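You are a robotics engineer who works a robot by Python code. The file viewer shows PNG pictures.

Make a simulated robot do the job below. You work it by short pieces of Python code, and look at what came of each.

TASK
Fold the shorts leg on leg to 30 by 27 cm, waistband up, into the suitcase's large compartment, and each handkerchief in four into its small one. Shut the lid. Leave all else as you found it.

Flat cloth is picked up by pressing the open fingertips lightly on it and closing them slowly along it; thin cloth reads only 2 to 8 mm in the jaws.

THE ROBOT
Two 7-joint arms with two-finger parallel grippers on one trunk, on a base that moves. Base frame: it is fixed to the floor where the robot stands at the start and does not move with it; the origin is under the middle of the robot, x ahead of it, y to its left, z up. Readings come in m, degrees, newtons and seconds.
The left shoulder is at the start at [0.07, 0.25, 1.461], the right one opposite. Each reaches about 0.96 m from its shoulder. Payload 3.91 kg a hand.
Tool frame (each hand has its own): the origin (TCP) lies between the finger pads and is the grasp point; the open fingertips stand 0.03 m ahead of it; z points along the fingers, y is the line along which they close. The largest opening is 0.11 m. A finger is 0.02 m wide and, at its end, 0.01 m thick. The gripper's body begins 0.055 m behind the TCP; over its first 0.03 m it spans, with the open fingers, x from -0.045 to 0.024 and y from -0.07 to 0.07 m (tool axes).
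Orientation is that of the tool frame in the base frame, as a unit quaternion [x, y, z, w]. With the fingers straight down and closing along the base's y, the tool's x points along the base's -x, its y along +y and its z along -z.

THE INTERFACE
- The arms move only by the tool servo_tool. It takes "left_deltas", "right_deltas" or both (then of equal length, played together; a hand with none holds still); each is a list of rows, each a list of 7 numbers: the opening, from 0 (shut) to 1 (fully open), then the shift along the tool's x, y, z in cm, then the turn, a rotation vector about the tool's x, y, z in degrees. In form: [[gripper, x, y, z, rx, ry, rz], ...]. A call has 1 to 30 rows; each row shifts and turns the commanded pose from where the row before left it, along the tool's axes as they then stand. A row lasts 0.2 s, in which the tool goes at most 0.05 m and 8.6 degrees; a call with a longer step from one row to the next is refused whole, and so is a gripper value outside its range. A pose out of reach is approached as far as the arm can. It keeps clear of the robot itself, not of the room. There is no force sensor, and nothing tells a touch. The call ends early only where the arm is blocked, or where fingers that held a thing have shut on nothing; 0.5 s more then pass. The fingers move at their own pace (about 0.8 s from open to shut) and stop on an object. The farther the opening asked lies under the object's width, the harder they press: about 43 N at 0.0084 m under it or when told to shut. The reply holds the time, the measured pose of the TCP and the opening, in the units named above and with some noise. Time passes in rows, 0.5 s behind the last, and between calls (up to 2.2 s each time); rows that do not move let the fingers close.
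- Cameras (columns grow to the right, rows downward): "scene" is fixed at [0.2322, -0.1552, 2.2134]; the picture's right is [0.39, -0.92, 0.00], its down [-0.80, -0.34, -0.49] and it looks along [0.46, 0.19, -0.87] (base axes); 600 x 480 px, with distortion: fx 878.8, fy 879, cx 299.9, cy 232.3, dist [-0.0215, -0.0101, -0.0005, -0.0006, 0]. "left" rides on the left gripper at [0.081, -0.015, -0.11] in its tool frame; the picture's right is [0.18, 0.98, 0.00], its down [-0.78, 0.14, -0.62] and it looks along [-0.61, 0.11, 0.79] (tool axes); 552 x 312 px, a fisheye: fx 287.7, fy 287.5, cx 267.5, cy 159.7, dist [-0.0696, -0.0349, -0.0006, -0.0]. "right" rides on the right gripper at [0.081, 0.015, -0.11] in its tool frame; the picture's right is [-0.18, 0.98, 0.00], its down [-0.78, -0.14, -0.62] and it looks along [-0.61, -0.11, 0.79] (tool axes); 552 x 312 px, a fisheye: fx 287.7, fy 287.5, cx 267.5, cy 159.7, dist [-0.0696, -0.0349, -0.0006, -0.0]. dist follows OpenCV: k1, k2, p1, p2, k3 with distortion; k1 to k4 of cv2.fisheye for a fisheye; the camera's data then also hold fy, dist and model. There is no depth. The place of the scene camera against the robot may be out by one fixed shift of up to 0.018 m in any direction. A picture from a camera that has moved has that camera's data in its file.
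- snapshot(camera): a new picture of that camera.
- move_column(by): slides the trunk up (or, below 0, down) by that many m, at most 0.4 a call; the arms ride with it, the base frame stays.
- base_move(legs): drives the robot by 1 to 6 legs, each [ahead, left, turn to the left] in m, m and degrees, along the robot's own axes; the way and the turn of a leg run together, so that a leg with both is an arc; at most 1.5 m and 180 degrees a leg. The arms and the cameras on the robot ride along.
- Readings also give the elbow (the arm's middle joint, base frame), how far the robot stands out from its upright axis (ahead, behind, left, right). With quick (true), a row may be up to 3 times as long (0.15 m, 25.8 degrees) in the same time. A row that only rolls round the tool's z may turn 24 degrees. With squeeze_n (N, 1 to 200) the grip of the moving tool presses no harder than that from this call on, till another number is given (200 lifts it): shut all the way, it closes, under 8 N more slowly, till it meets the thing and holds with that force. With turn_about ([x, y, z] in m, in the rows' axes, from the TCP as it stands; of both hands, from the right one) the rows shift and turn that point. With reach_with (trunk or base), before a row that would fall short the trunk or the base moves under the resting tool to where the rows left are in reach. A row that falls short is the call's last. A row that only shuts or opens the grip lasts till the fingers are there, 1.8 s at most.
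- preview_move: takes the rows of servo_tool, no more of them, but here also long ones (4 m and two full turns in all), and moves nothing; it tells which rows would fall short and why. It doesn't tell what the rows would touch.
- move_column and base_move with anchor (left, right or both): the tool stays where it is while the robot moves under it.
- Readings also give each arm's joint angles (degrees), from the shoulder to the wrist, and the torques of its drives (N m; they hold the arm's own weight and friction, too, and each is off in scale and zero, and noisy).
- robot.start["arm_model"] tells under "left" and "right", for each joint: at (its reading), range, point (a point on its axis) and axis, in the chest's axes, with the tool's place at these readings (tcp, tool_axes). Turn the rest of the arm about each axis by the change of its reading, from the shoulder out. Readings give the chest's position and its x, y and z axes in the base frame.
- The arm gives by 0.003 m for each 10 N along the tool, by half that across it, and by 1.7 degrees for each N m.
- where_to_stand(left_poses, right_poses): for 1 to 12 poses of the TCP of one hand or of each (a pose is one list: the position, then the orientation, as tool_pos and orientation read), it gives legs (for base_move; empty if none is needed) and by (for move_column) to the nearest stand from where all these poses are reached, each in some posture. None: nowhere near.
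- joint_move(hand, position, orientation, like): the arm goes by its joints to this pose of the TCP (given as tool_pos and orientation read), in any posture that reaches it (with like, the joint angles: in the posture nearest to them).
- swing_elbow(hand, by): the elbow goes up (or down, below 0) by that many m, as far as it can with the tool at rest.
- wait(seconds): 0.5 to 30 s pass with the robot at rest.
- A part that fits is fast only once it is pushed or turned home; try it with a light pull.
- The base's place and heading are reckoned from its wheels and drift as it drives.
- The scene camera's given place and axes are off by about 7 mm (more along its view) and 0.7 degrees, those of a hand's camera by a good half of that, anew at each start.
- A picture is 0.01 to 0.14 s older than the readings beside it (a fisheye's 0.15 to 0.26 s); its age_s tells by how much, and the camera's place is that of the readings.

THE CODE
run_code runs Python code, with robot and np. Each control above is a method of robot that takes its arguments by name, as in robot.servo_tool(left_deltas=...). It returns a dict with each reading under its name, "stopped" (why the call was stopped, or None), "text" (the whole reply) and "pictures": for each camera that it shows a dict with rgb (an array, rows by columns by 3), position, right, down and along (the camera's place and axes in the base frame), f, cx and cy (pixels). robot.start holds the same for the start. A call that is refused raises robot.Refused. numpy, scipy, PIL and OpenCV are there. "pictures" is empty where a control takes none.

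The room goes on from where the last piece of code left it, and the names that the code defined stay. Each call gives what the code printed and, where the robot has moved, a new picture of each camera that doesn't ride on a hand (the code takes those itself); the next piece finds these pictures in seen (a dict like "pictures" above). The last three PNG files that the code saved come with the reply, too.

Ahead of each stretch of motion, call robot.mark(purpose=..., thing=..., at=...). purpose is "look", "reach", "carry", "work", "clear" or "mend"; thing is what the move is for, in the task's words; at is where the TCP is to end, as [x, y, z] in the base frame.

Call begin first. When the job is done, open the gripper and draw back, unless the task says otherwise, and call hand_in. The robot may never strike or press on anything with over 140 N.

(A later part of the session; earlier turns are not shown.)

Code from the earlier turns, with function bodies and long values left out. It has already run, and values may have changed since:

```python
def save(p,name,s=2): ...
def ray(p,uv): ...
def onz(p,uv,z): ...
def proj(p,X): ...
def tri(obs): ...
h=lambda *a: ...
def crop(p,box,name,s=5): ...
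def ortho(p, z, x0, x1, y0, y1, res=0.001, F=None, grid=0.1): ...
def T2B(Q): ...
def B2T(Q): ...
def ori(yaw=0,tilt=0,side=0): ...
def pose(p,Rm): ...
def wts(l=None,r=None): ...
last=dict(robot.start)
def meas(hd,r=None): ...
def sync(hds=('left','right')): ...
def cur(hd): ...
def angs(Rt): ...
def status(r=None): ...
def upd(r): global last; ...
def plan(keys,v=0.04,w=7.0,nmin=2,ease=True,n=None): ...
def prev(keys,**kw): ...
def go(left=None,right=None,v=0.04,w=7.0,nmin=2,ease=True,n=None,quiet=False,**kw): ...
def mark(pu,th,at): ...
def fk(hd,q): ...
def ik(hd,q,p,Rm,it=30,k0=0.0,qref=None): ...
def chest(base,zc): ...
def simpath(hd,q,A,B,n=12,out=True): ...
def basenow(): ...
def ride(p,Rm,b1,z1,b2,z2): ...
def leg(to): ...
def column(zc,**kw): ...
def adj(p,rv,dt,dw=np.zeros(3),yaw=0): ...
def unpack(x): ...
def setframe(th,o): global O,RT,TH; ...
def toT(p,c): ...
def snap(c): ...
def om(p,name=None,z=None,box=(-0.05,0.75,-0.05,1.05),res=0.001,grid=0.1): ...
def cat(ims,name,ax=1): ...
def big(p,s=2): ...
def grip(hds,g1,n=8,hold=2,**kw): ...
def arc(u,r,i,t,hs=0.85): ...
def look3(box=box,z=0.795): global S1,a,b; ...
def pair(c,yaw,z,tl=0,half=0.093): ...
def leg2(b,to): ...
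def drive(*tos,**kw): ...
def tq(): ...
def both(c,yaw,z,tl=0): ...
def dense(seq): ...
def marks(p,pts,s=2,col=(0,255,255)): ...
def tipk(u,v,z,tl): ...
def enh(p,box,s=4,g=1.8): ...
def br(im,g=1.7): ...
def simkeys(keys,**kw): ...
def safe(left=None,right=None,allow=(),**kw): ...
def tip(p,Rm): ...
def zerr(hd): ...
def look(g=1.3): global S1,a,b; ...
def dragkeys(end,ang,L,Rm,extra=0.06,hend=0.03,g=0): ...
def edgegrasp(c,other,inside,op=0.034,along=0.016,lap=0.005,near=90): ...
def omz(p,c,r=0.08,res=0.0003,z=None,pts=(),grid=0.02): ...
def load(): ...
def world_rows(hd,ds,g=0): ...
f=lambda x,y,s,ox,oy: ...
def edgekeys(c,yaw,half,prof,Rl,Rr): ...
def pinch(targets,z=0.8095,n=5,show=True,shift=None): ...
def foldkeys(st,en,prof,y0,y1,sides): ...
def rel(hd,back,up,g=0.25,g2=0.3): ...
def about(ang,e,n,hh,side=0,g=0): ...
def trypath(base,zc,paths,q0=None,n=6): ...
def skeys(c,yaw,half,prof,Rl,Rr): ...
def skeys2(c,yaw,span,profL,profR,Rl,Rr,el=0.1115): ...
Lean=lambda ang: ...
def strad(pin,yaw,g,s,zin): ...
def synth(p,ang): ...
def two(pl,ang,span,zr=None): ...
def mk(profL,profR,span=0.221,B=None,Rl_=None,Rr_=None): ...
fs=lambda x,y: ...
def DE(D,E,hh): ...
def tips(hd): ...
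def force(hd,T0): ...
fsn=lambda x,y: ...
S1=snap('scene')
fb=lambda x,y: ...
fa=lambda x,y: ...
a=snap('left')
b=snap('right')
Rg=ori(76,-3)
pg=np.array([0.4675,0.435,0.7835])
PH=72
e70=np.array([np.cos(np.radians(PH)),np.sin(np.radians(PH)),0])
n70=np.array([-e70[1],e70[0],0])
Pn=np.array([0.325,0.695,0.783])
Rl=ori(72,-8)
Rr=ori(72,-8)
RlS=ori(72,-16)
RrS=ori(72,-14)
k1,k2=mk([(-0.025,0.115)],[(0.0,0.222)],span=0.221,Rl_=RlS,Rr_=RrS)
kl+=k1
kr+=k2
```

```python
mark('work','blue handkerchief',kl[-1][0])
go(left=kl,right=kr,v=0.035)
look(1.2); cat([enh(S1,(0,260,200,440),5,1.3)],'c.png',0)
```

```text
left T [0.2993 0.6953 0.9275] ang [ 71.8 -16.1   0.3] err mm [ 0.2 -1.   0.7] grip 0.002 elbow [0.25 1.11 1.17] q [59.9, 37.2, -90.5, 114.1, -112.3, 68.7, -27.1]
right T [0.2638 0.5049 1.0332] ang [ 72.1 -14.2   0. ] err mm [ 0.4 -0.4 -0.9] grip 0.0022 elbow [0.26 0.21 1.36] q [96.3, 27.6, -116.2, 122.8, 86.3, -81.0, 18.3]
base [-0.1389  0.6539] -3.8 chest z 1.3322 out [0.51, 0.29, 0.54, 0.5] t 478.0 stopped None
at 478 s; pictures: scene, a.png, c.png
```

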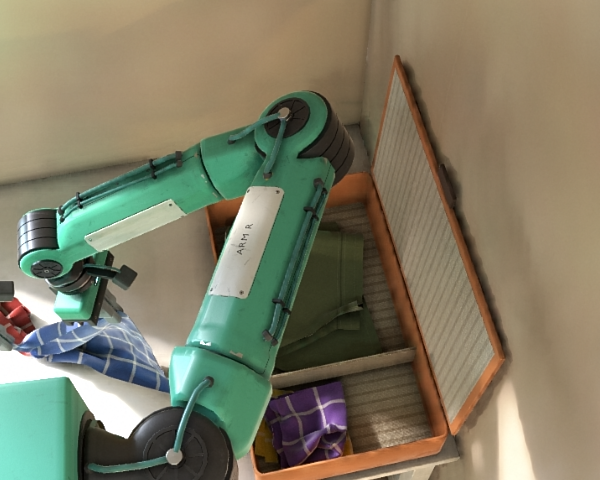

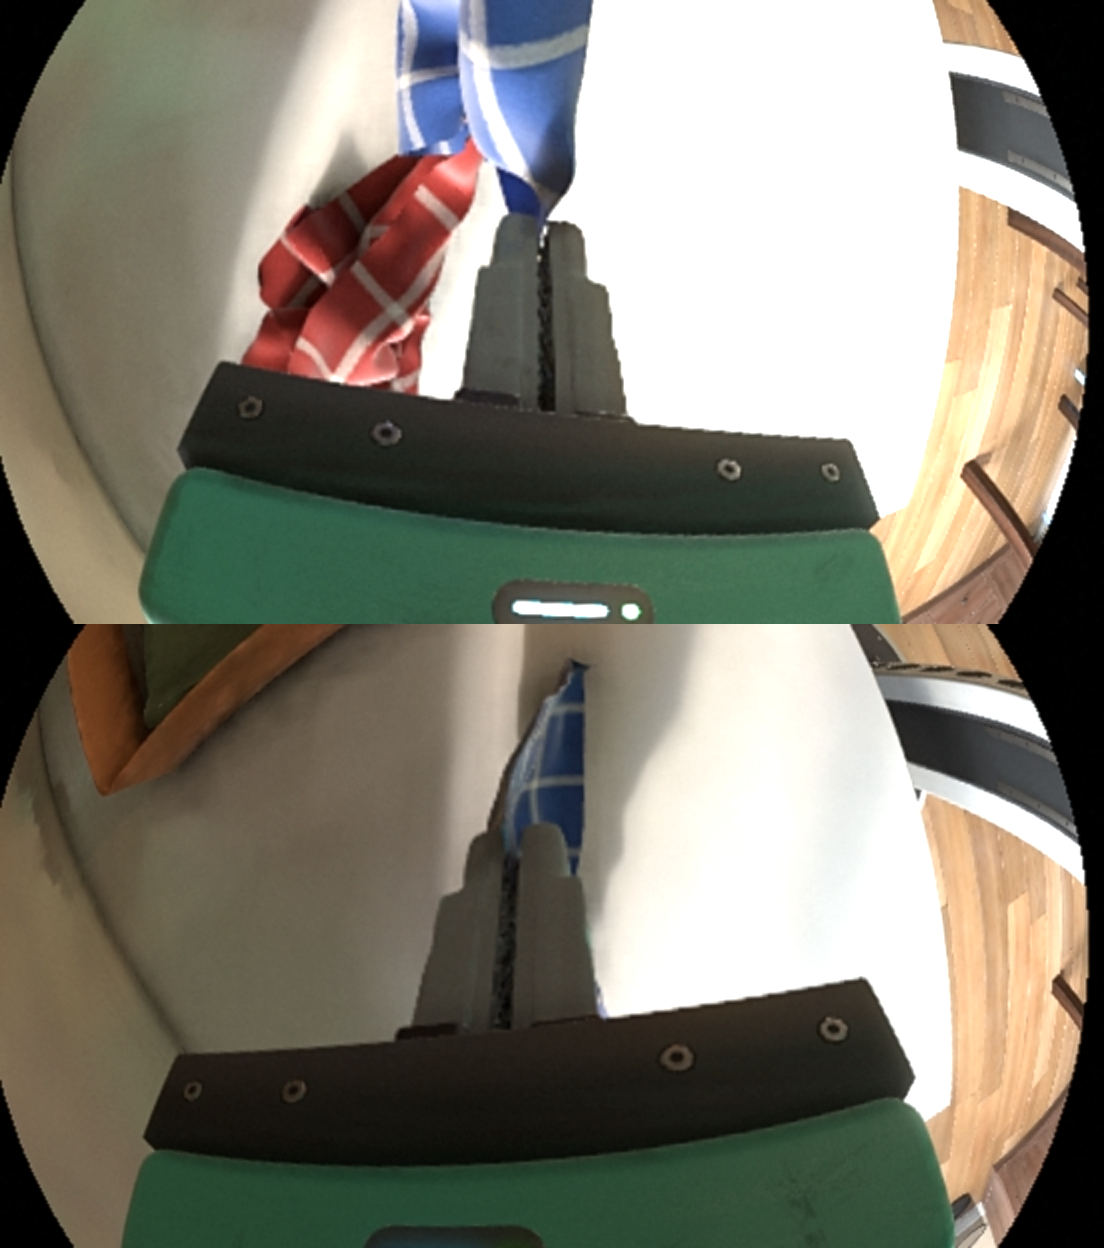

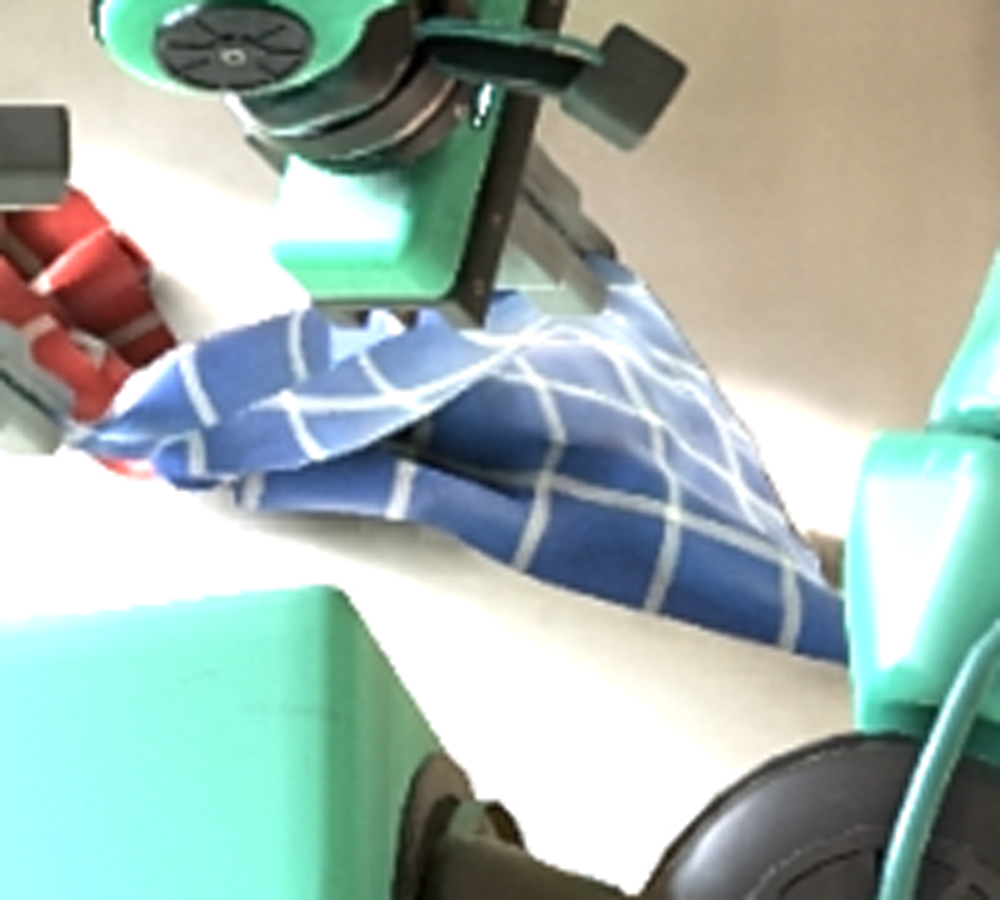

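```python
f5=lambda x,y:(x/5,260+y/5)
hem=[onz(S1,np.array([f5(*q)]),0.783)[0] for q in [(245,510),(398,518),(522,570),(652,610),(790,652)]]
for q in hem: print(q.round(3),'D',round(-(q-Pn)@n70,3),'E',round((q-Pn)@e70,3))
for nm,p,uv,zs in [('J',b,h(588,665-624),(0.783,0.795)),('knot',a,h(470,140),(0.783,0.80,0.82)),('looptip',a,h(398,152),(0.783,0.80))]:
    for z in zs:
        q=onz(p,np.array([uv]),z)[0]; print(nm,q.round(3),'D',round(-(q-Pn)@n70,3),'E',round((q-Pn)@e70,3))
print(tri([(S1,f5(790,652)),(b,h(584,707-624))]))
print(tri([(S1,f5(652,610)),(b,h(583,780-624))]))
cat([enh(a,(180,0,310,120),8,1.1)],'c.png',0)
```

```text
[0.307 0.647 0.783] D -0.002 E -0.051
[0.293 0.595 0.783] D 0.001 E -0.105
[0.265 0.555 0.783] D -0.014 E -0.152
[0.241 0.513 0.783] D -0.023 E -0.199
[0.217 0.468 0.783] D -0.033 E -0.249
J [0.207 0.446 0.783] D -0.035 E -0.274
J [0.208 0.446 0.795] D -0.034 E -0.273
knot [0.32  0.662 0.783] D 0.005 E -0.033
knot [0.319 0.661 0.8  ] D 0.004 E -0.035
knot [0.317 0.659 0.82 ] D 0.004 E -0.036
looptip [0.355 0.661 0.783] D 0.039 E -0.023
looptip [0.352 0.66  0.8  ] D 0.037 E -0.025
(array([0.2222, 0.4702, 0.7681]), [array([-0.2,  0. ]), array([-0.1, -0.2])])
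(array([0.2458, 0.5148, 0.7722]), [array([-0.4,  0. ]), array([-0.2, -0.4])])
at 478 s; pictures: c.png
```

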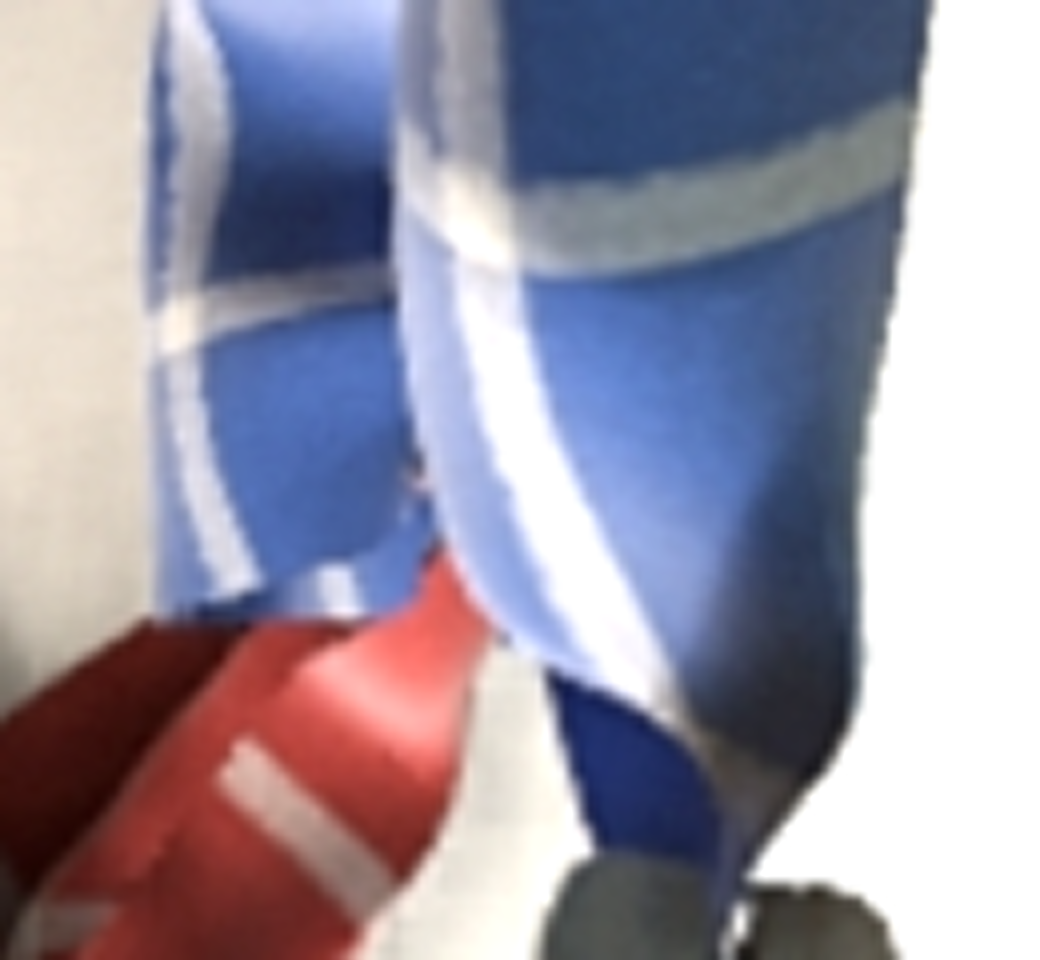

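```python
PH=64; e70=np.array([np.cos(np.radians(PH)),np.sin(np.radians(PH)),0]); n70=np.array([-e70[1],e70[0],0])
Pn=np.array([0.32,0.664,0.783]); Bk=Pn-0.012*e70
pL=[(-0.008,0.108),(0.022,0.095),(0.05,0.078),(0.07,0.062)]; pR=[(0.055,0.182),(0.10,0.142),(0.14,0.11),(0.17,0.085)]
k1,k2=mk(pL,pR,span=0.222,Rl_=[ori(68,-13),ori(62,-10),ori(58,-8),ori(55,-6)],Rr_=[ori(72,-13),ori(76,-11),ori(80,-9),ori(82,-8)])
k1,k2=mk(pL,pR,span=0.222,Rl_=[ori(72,-13),ori(76,-10),ori(78,-8),ori(80,-6)],Rr_=[ori(72,-13),ori(76,-11),ori(78,-9),ori(80,-8)])
mark('work','blue handkerchief',k2[-1][0])
safe(left=k1,right=k2,v=0.022)
look(1.1); om(S1,'o.png',box=(0.1,0.6,0.3,0.8),res=0.0006,grid=0.05)
```

```text
12 rows: every row is in reach
left T [0.3779 0.6236 0.8756] ang [80.1 -6.1  0.2] err mm [-0.3 -2.1  0.8] grip 0.002 elbow [0.29 1.   1.15] q [61.4, 20.0, -92.7, 91.6, -115.4, 73.2, -21.5]
right T [0.3822 0.4055 0.8969] ang [79.8 -7.9  0. ] err mm [ 0.3 -0.3 -0.8] grip 0.0022 elbow [0.24 0.17 1.3 ] q [86.3, 34.7, -123.3, 99.3, 77.4, -63.4, -13.9]
base [-0.1389  0.6539] -3.8 chest z 1.3311 out [0.6, 0.29, 0.44, 0.55] t 481.6 stopped None
at 482 s; pictures: scene, a.png, o.png
```

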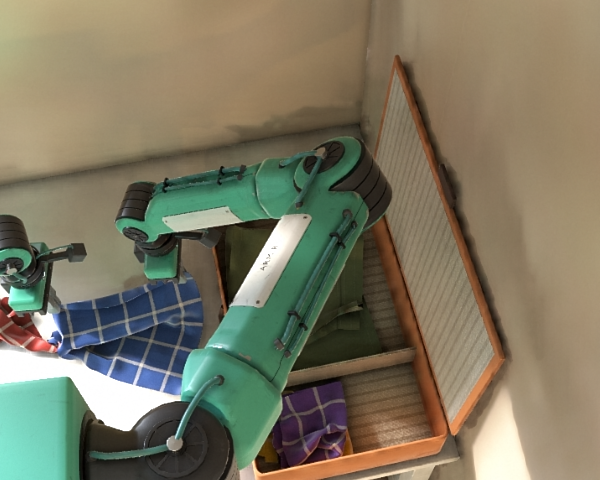

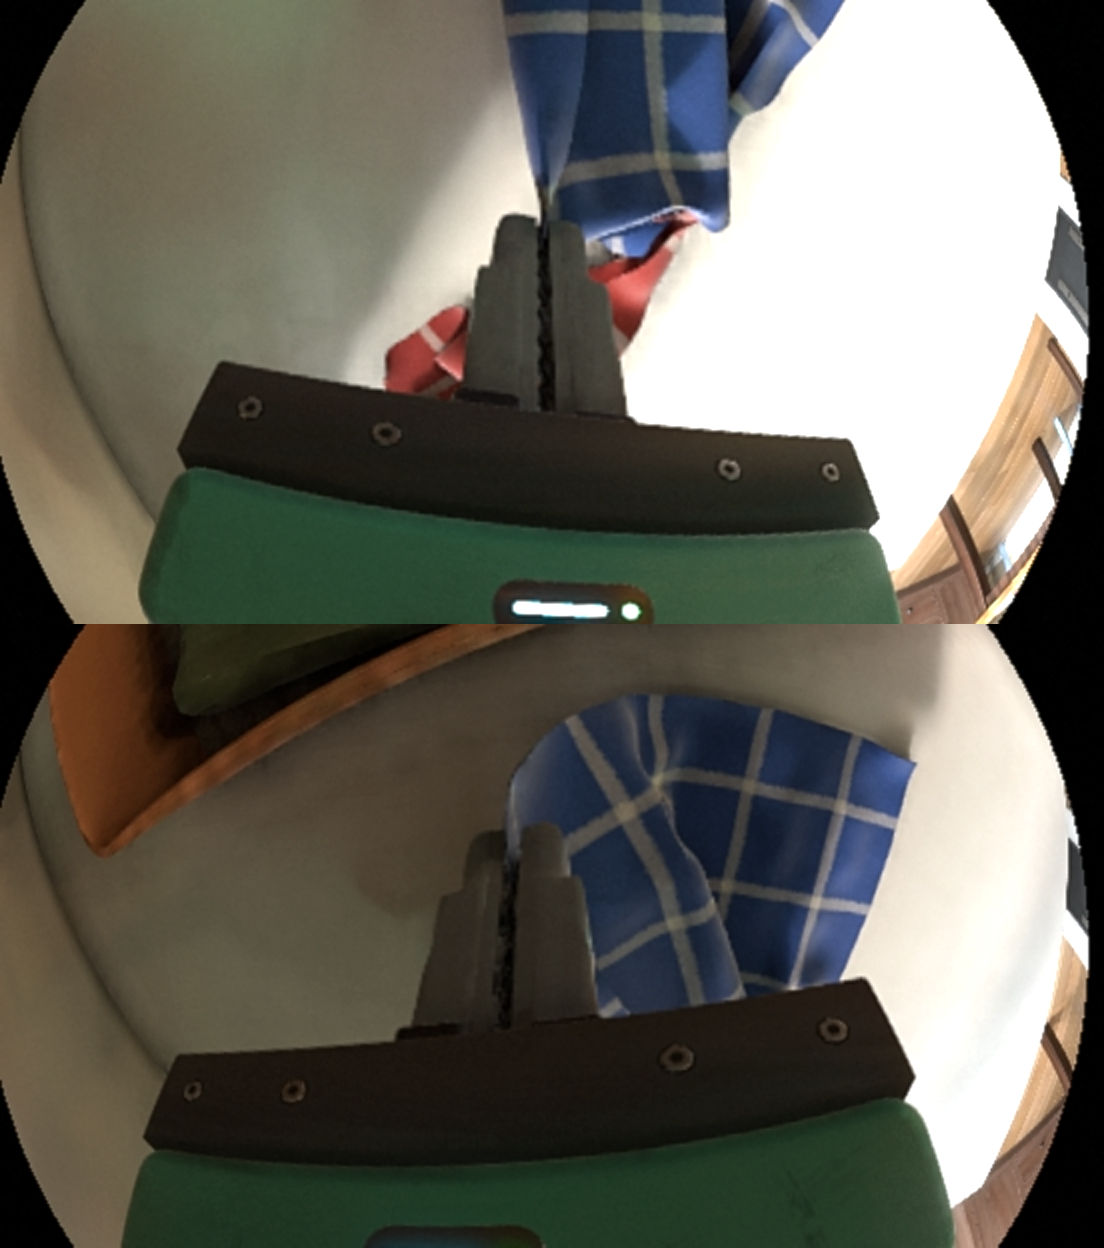

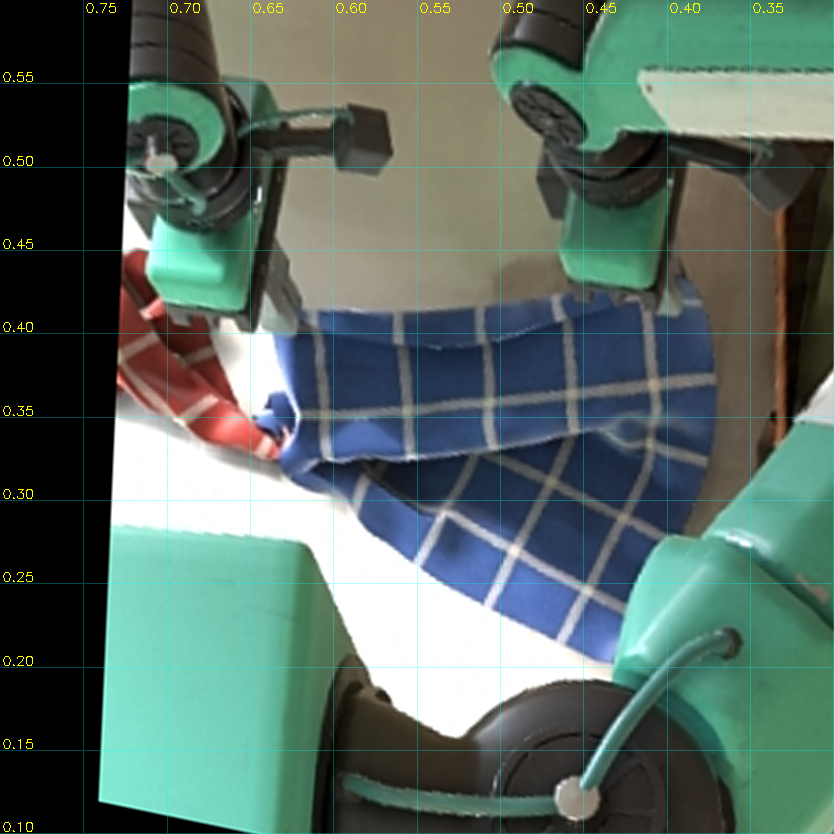

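```python
J_=onz(b,np.array([h(913,762-624)]),0.787)[0]; print('J',J_)
for q in [(862,737),(770,708),(868,915),(895,827)]: print(onz(b,np.array([h(q[0],q[1]-624)]),0.783)[0].round(3))
cat([enh(S1,(20,280,120,380),8,1.3),enh(a,(270,40,390,140),8,1.2)],'c.png',1)
```

```text
J [0.2011 0.4342 0.787 ]
[0.229 0.418 0.783]
[0.275 0.396 0.783]
[0.238 0.513 0.783]
[0.216 0.468 0.783]
at 482 s; pictures: c.png
```

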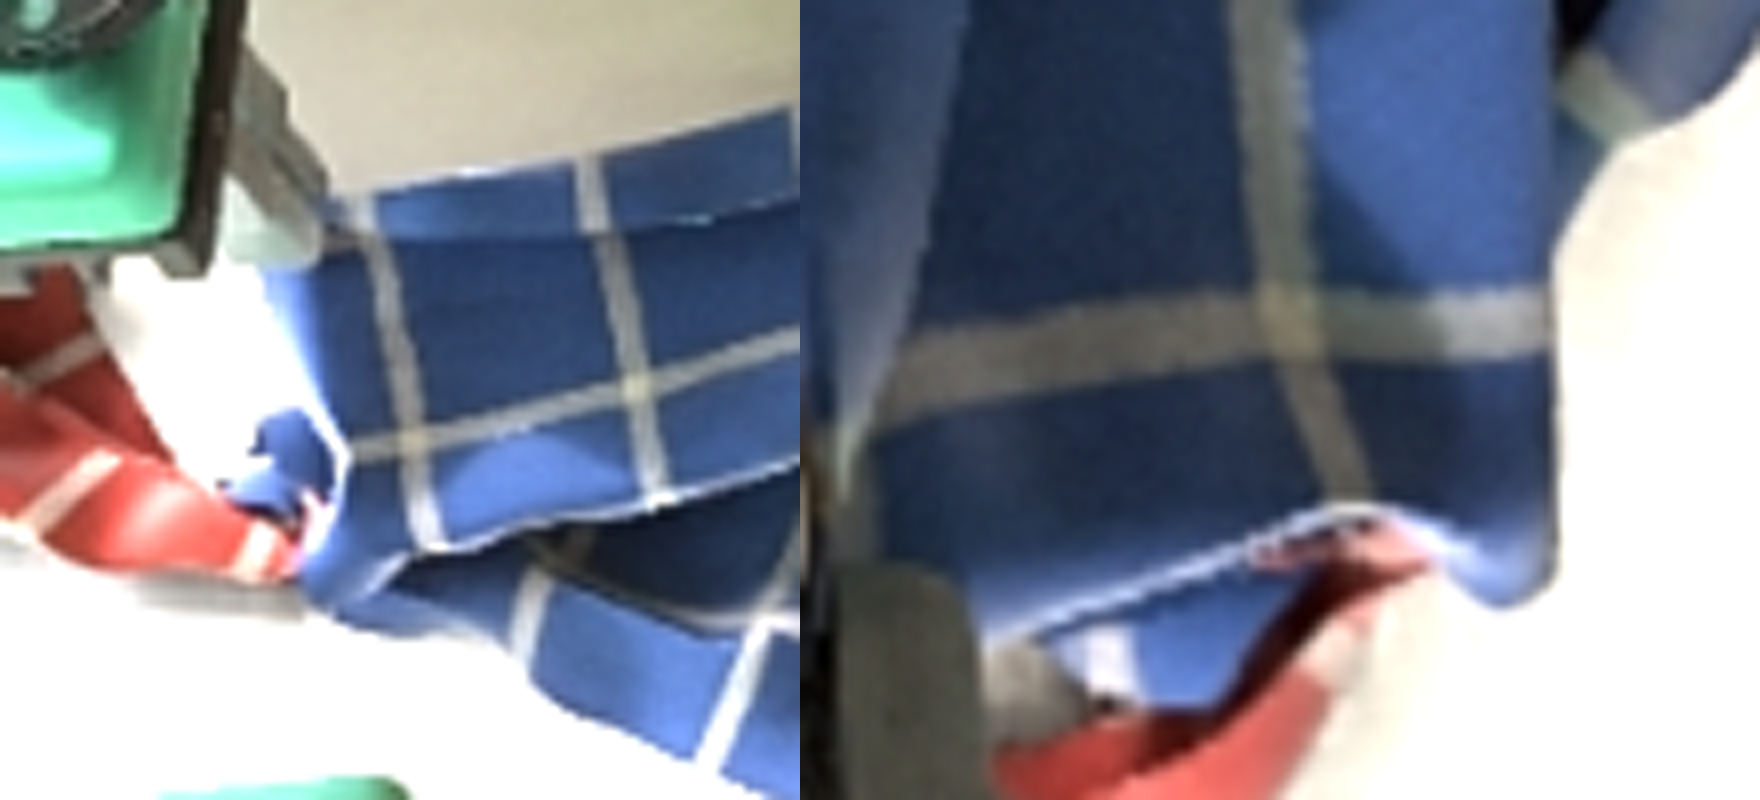

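```python
Ls=[((0.386,0.615,0.83),ori(76,-6,-4)),((0.366,0.622,0.823),ori(68,-6,-11)),((0.339,0.636,0.806),ori(61,-6,-18))]
Rs=[((0.345,0.404,0.866),ori(76,-7,-4)),((0.29,0.419,0.845),ori(68,-5,-11)),((0.229,0.443,0.793),ori(61,-3,-18))]
k1=[(tip(p,R_),R_,0) for p,R_ in Ls]; k2=[(tip(p,R_),R_,0) for p,R_ in Rs]
mark('work','blue handkerchief',k2[-1][0])
safe(left=k1,right=k2,v=0.022)
look(1.1); om(S1,'o.png',box=(0.1,0.6,0.3,0.8),res=0.0006,grid=0.05)
```

```text
11 rows: every row is in reach
left T [0.3321 0.6418 0.8351] ang [ 61.2  -6.2 -17.7] err mm [-0.3 -1.4  0.7] grip 0.002 elbow [0.26 1.04 1.13] q [57.0, 26.5, -100.7, 103.4, -140.1, 60.5, -25.5]
right T [0.222  0.4485 0.8209] ang [ 61.4  -3.2 -17.8] err mm [ 0.4 -0.3 -0.6] grip 0.0022 elbow [0.2  0.17 1.19] q [66.5, 35.0, -124.6, 119.0, 31.9, -76.3, 41.7]
base [-0.1389  0.6539] -3.8 chest z 1.331 out [0.52, 0.29, 0.48, 0.55] t 484.2 stopped None
at 484 s; pictures: scene, a.png, o.png
```

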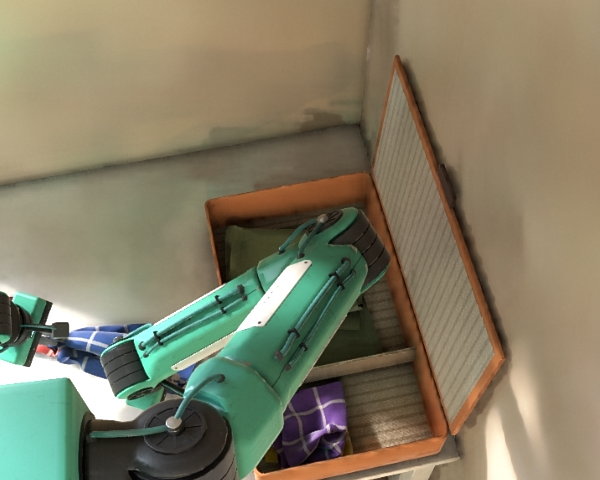

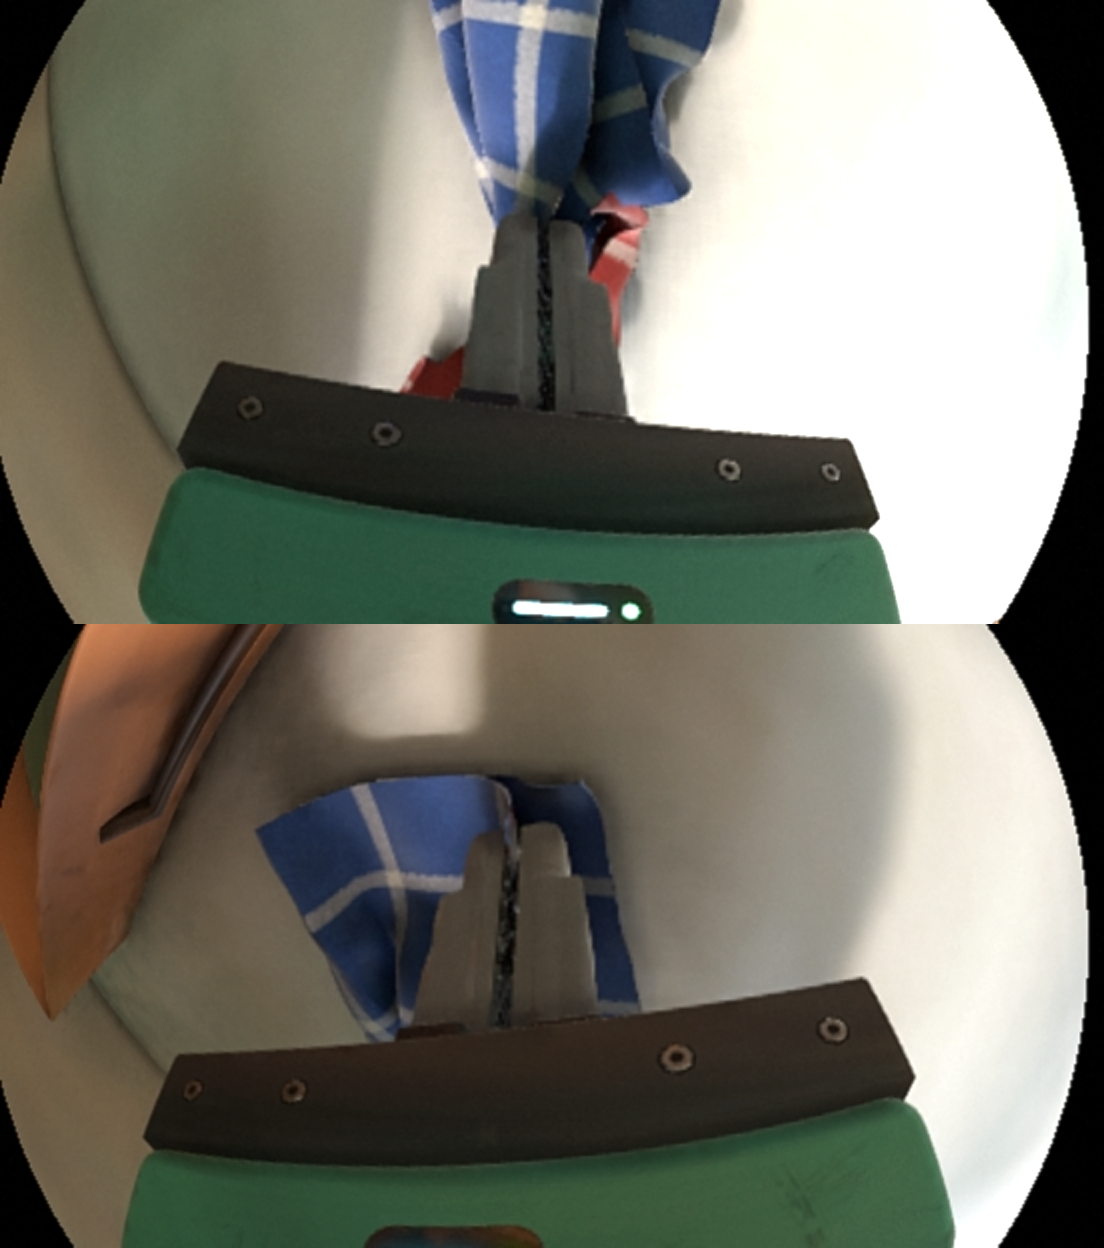

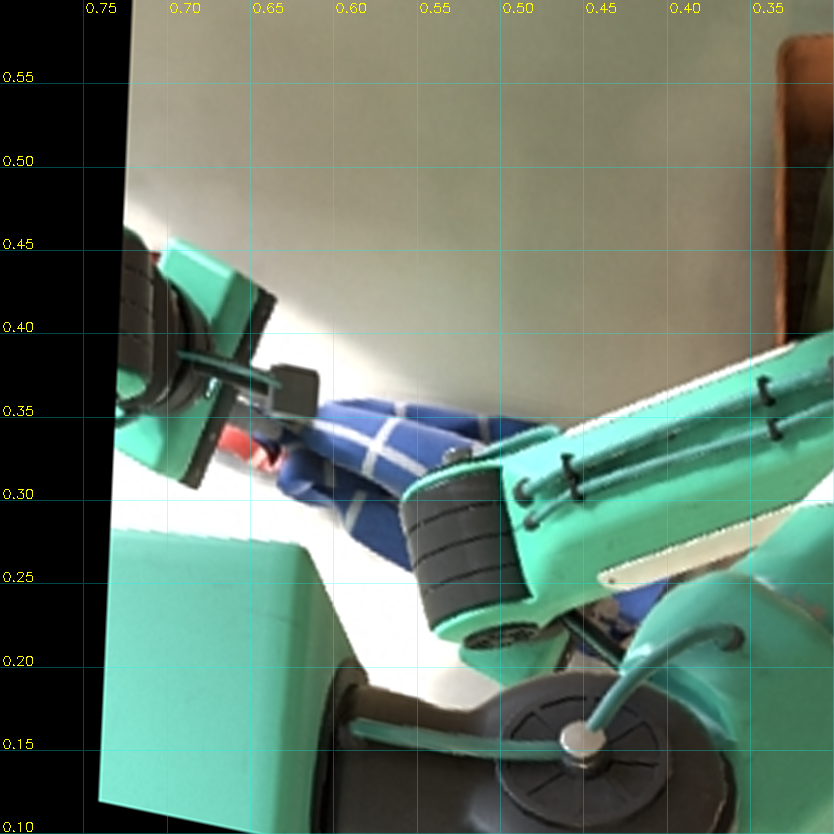

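```python
pl=tips('left'); pr=tips('right'); RL=cur('left')[1]; RR=cur('right')[1]
k1=[(tip(pl+[0,0,0.002],RL),RL,0.2),(tip(pl-0.045*RL[:,2],RL),RL,0.25),(tip([0.36,0.72,0.90],ori(60,-8,-6)),ori(60,-8,-6),0.3)]
Rh=ori(20,0,-4)
k2=[(tip(pr+[0,0,0.002],RR),RR,0.2),(tip(pr-0.045*RR[:,2],RR),RR,0.25),(tip([0.265,0.45,0.90],Rh),Rh,0.36)]
mark('clear','blue handkerchief',k2[-1][0])
safe(left=k1,right=k2,v=0.025)
look(1.1); om(S1,'o.png',box=(0.1,0.6,0.3,0.8),res=0.0006,grid=0.05)
```

```text
10 rows: every row is in reach
left T [0.3591 0.7237 0.9308] ang [60.2 -8.1 -5.9] err mm [-0.3 -1.4  1.3] grip 0.0338 elbow [0.27 1.11 1.21] q [68.4, 37.6, -96.8, 109.6, -112.8, 67.4, -40.7]
right T [0.2647 0.4517 0.9293] ang [20.  -0.1 -4.2] err mm [ 0.4 -0.3 -0.6] grip 0.0395 elbow [0.18 0.12 1.23] q [71.7, 43.8, -105.8, 122.4, 60.4, -77.8, 61.0]
base [-0.1389  0.6539] -3.8 chest z 1.3307 out [0.55, 0.29, 0.55, 0.59] t 486.7 stopped None
at 487 s; pictures: scene, a.png, o.png
```

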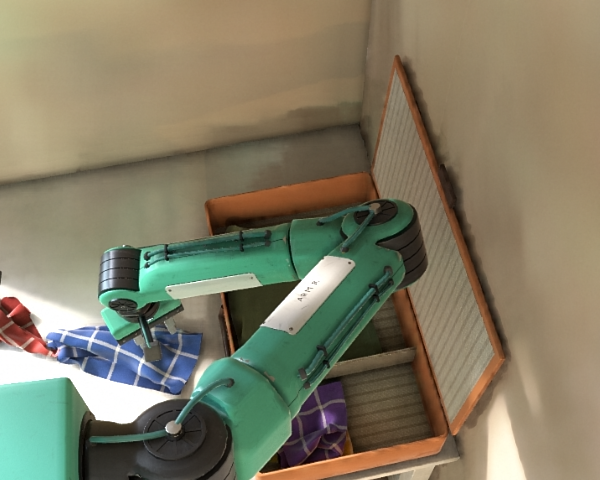

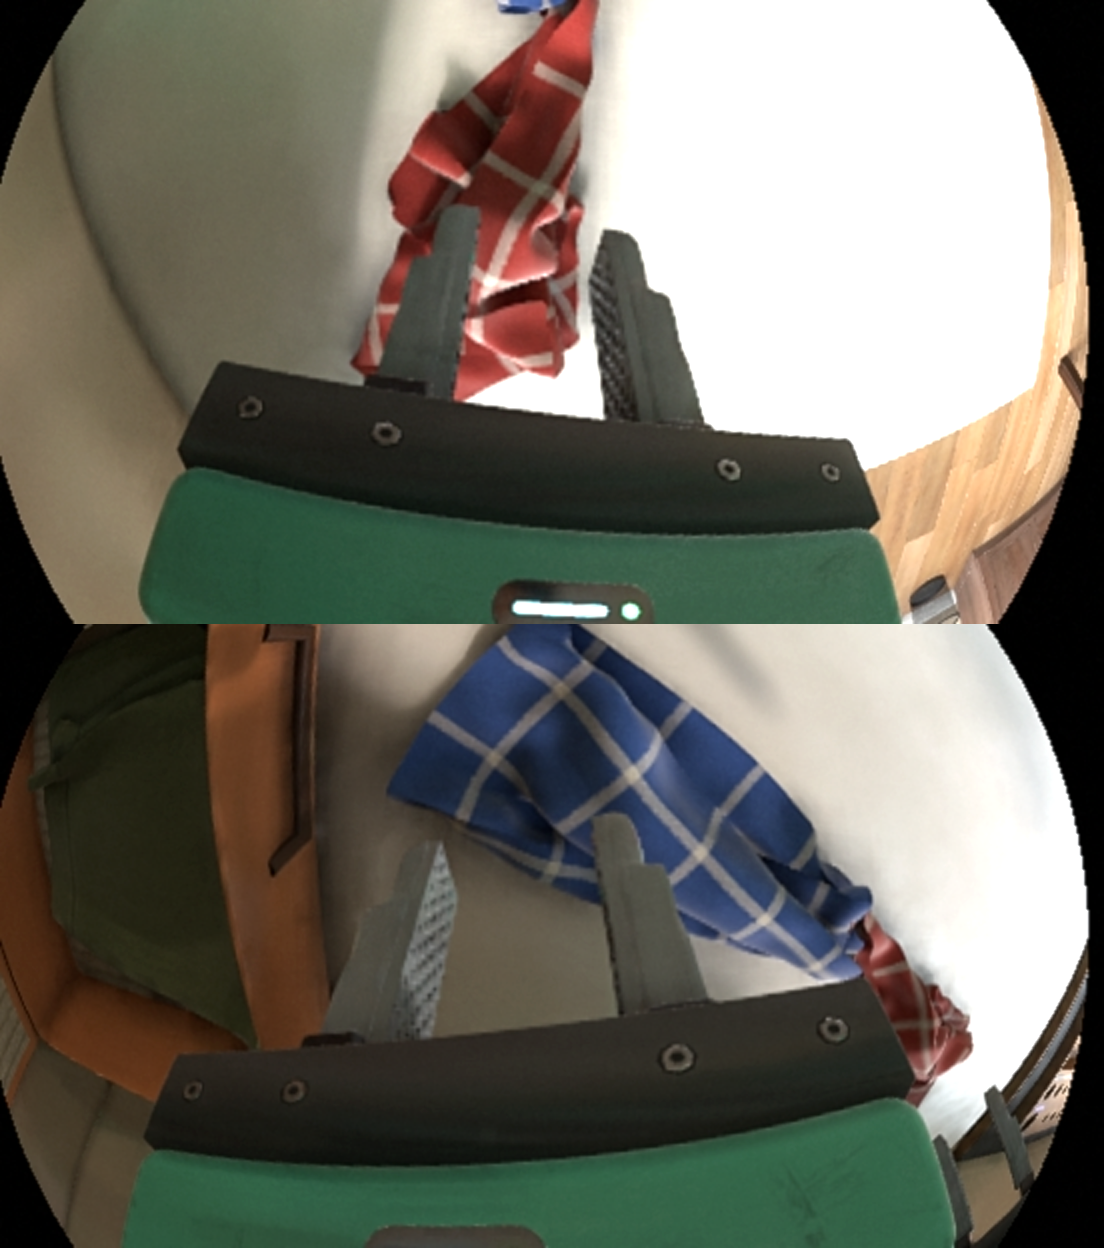

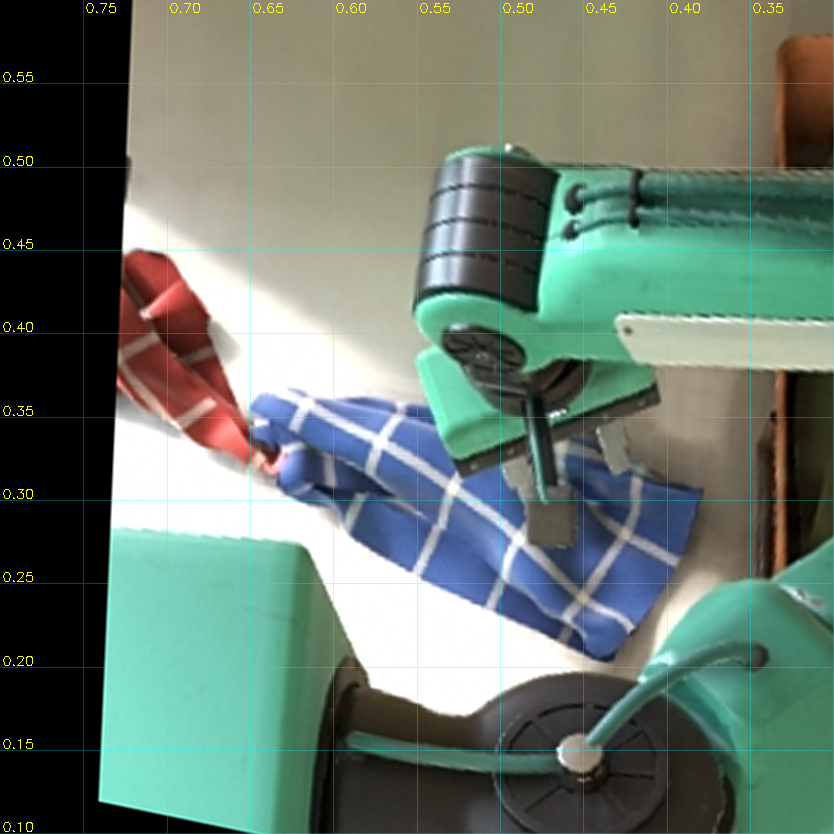

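```python
cat([om(b,box=(0.17,0.42,0.3,0.68),res=0.0004,grid=0.02,z=0.785)],'c.png',0)
E_=[onz(b,np.array([h(x,y-624)]),0.784)[0] for x,y in [(388,792),(430,716),(497,641)]]; print(np.round(E_,3))
def clearance(p,Rm):
    t=tip(p,Rm); B_=np.array([[x,y,z] for x in np.linspace(-0.045,0.024,4) for y in (-0.07,) for z in(-0.055,-0.07,-0.085)])@Rm.T+t
    d=[np.hypot(max(q[1]-0.329,0),max(q[2]-0.879,0)) if (q[1]>0.329 or q[2]>0.879) else -min(0.329-q[1],0.879-q[2]) for q in B_]
    d2=[np.hypot(max(q[1]-0.352,0),max(q[2]-0.845,0)) for q in B_]
    return round(min(d),3),round(min(d2),3)
for pt in ([0.262,0.409,0.779],[0.25,0.415,0.779]):
  for yw in (-29,-20,-10):
    print(pt,yw,[clearance(np.array(pt)+[0,0,0.01*np.sin(np.radians(tl))],ori(yw,tl,1)) for tl in (0,10,20,28)])
```

```text
[[0.309 0.374 0.784]
 [0.266 0.392 0.784]
 [0.224 0.418 0.784]]
[0.262, 0.409, 0.779] -29 [(np.float64(-0.004), np.float64(0.018)), (np.float64(0.003), np.float64(0.018)), (np.float64(0.011), np.float64(0.018)), (np.float64(0.017), np.float64(0.019))]
[0.262, 0.409, 0.779] -20 [(np.float64(-0.003), np.float64(0.018)), (np.float64(0.003), np.float64(0.014)), (np.float64(0.008), np.float64(0.011)), (np.float64(0.013), np.float64(0.011))]
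[0.262, 0.409, 0.779] -10 [(np.float64(0.002), np.float64(0.018)), (np.float64(0.004), np.float64(0.014)), (np.float64(0.007), np.float64(0.008)), (np.float64(0.009), np.float64(0.001))]
[0.25, 0.415, 0.779] -29 [(np.float64(0.001), np.float64(0.018)), (np.float64(0.009), np.float64(0.02)), (np.float64(0.017), np.float64(0.022)), (np.float64(0.023), np.float64(0.024))]
[0.25, 0.415, 0.779] -20 [(np.float64(0.003), np.float64(0.018)), (np.float64(0.009), np.float64(0.017)), (np.float64(0.014), np.float64(0.016)), (np.float64(0.019), np.float64(0.016))]
[0.25, 0.415, 0.779] -10 [(np.float64(0.008), np.float64(0.018)), (np.float64(0.01), np.float64(0.014)), (np.float64(0.013), np.float64(0.008)), (np.float64(0.015), np.float64(0.004))]
at 487 s; pictures: c.png
```

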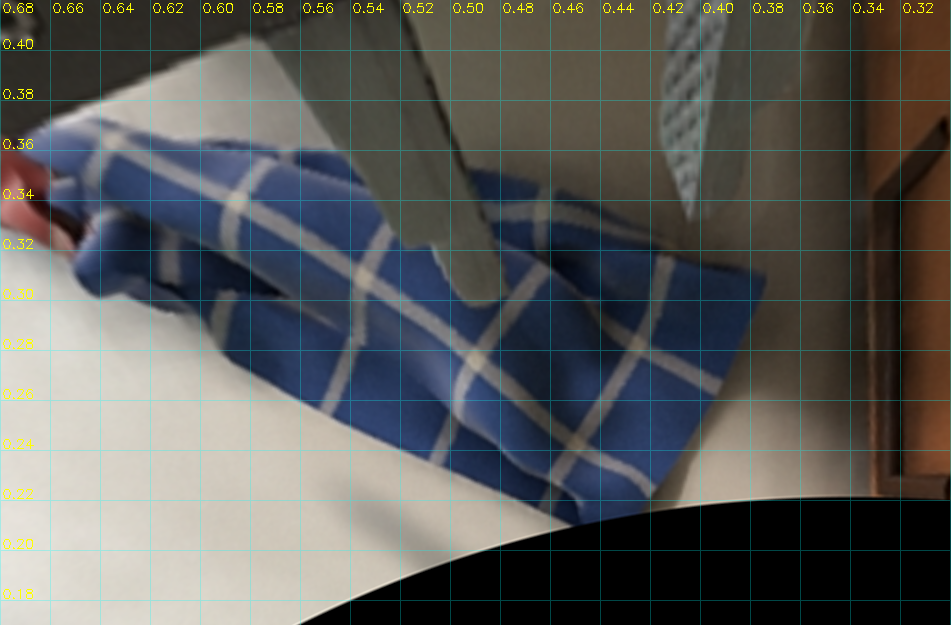

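```python
e2=np.array([np.cos(np.radians(61)),np.sin(np.radians(61)),0]); op=0.044
Rg=ori(-29,19,1.5); print(Rg[:,1].round(3))
pg=np.array([0.257,0.3975,0.7808])+e2*(op/2-0.003); print(pg,clearance(pg,Rg))
kr=[(tip(pg+[0,0.004,0.05],ori(-22,15,1)),ori(-22,15,1),op/0.11),(tip(pg+[0,0,0.018],Rg),Rg,op/0.11),(tip(pg,Rg),Rg,op/0.11)]
mark('reach','blue handkerchief',kr[-1][0])
if safe(right=kr,v=0.022,quiet=True):
    print(load()); pre=snap('right')
    cat([enh(pre,(150,10,390,200),4,1.8)],'c.png',1); status()
```

```text
[0.485 0.874 0.026]
[0.2662 0.4141 0.7808] (np.float64(0.015), np.float64(0.019))
11 rows: every row is in reach
NOT RUN {'right': {'minv': np.float64(0.099), 'minz': np.float64(1.142), 'err': np.float64(0.0), 'q': [51.0, 45.0, -104.0, 114.0, 25.0, -73.0, 114.0], 'bad': ['case']}}
at 487 s; pictures: scene
```

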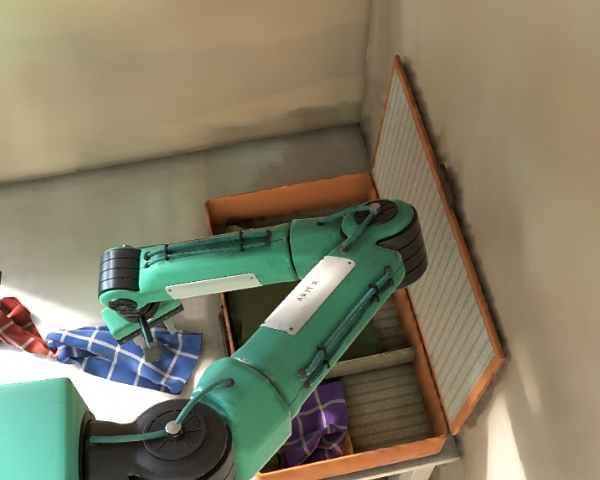

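```python
mark('reach','blue handkerchief',kr[-1][0])
upd(robot.swing_elbow(hand='right',by=0.08)); status()
s_=simkeys(dict(right=kr),v=0.022); print(s_)
if s_['right']['minv']>0.125 and safe(right=kr,v=0.022,quiet=True,allow=('case',)):
    print(load()); pre=snap('right')
    cat([enh(pre,(150,10,390,200),4,1.8)],'c.png',1); status()
```

```text
left T [0.3591 0.7237 0.9305] ang [60.2 -8.1 -5.9] err mm [-0.3 -1.4  1. ] grip 0.0338 elbow [0.27 1.11 1.21] q [68.4, 37.5, -96.8, 109.6, -112.9, 67.4, -40.7]
right T [0.2647 0.4516 0.9291] ang [20.1 -0.  -4.3] err mm [ 0.4 -0.3 -0.8] grip 0.0395 elbow [0.22 0.15 1.31] q [87.9, 37.9, -125.3, 122.5, 64.7, -64.8, 68.1]
base [-0.1389  0.6539] -3.8 chest z 1.3307 out [0.55, 0.29, 0.55, 0.57] t 487.7 stopped None
{'right': {'minv': np.float64(0.118), 'minz': np.float64(1.19), 'err': np.float64(0.0), 'q': [65.0, 41.0, -121.0, 114.0, 28.0, -68.0, 125.0], 'bad': ['case']}}
at 488 s; pictures: scene
```

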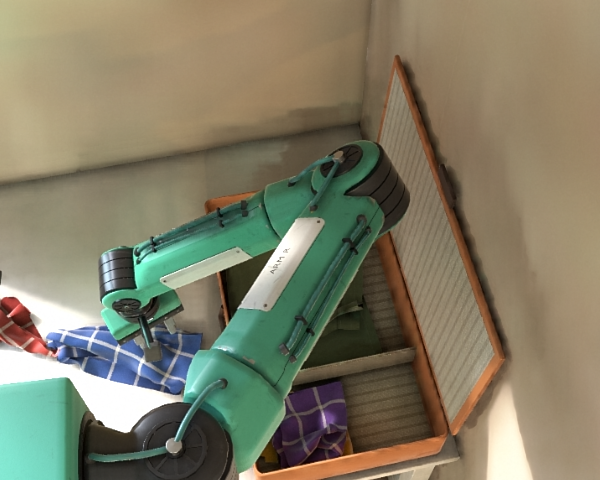

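```python
if safe(right=kr[:1],v=0.022,quiet=True,allow=('case',)):
    ev=B2T(last['right_elbow']); s_=simkeys(dict(right=kr[1:]),v=0.022); print(ev.round(3),s_)
    if s_['right']['minv']>0.11 and safe(right=kr[1:],v=0.02,quiet=True,allow=('case',)):
        print(load()); pre=snap('right')
        cat([enh(pre,(150,10,390,200),4,1.8)],'c.png',1); status()
```

```text
8 rows: every row is in reach
[0.174 0.117 1.228] {'right': {'minv': np.float64(0.12), 'minz': np.float64(1.19), 'err': np.float64(0.0), 'q': [65.0, 41.0, -121.0, 114.0, 28.0, -68.0, 125.0], 'bad': ['case']}}
5 rows: every row is in reach
{'left': [-0.7, -1.6, 1.3], 'right': [0.2, 0.3, 4.5]}
left T [0.3587 0.7236 0.9308] ang [60.2 -8.  -6. ] err mm [-0.7 -1.6  1.3] grip 0.0338 elbow [0.27 1.11 1.21] q [68.3, 37.5, -96.9, 109.3, -112.9, 67.3, -40.8]
right T [0.2575 0.4185 0.8137] ang [-28.7  19.    1.7] err mm [0.2 0.3 4.5] grip 0.0423 elbow [0.17 0.13 1.19] q [64.8, 41.6, -121.0, 115.8, 27.5, -68.6, 125.3]
base [-0.139   0.6539] -3.8 chest z 1.3321 out [0.55, 0.29, 0.55, 0.58] t 491.1 stopped None
at 491 s; pictures: scene, c.png
```

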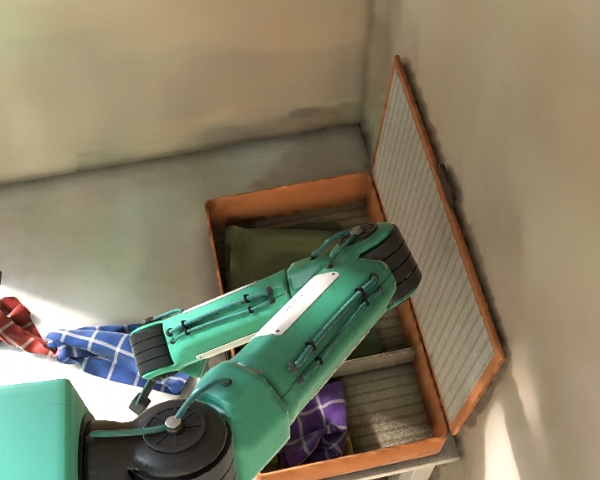

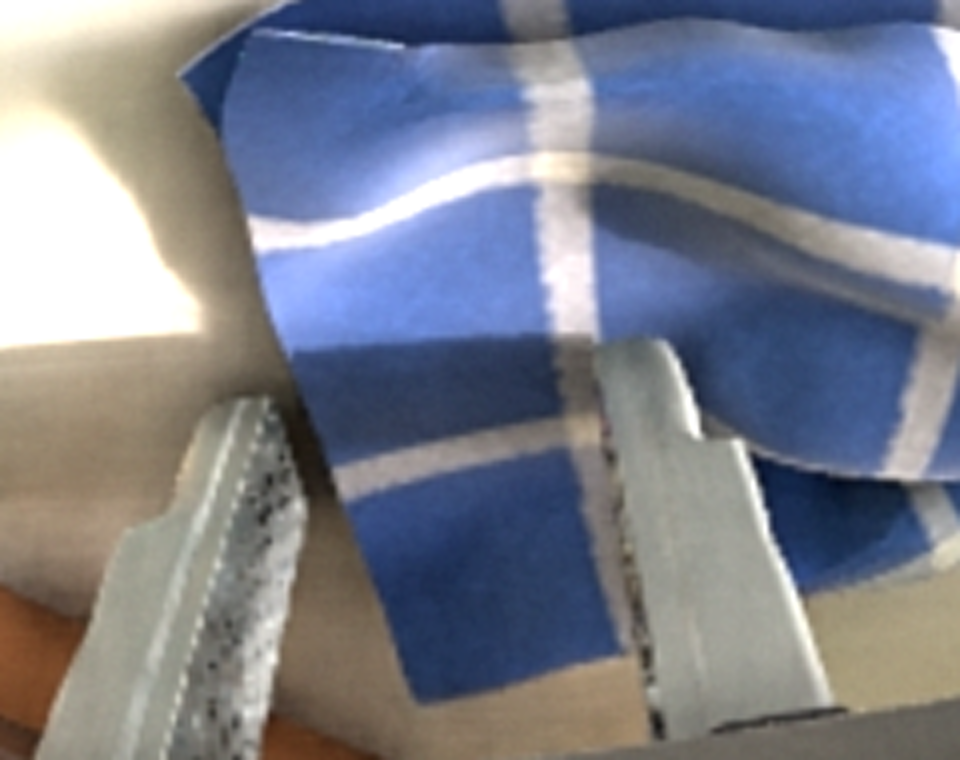

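```python
mark('work','blue handkerchief',[0.35,0.586,0.83])
go(right=[(cur('right')[0]+0.016*e2,None,0.0)],n=5,ease=False,quiet=True); print('grip',last['right_grip_width'])
st=tips('right'); print(st)
if last['right_grip_width']>0.0015:
    R1=ori(-28,10,-2)
    safe(right=[(tip(st+0.012*e2+[0,0,0.055],R1),R1,0)],v=0.025,quiet=True,allow=('case',)); print('grip',last['right_grip_width'])
b=snap('right'); S1=snap('scene'); cat([enh(b,(130,0,420,200),4,1.8)],'c.png',1)
```

```text
grip 0.003
[0.274  0.4281 0.7808]
4 rows: every row is in reach
grip 0.0027
at 494 s; pictures: scene, c.png
```

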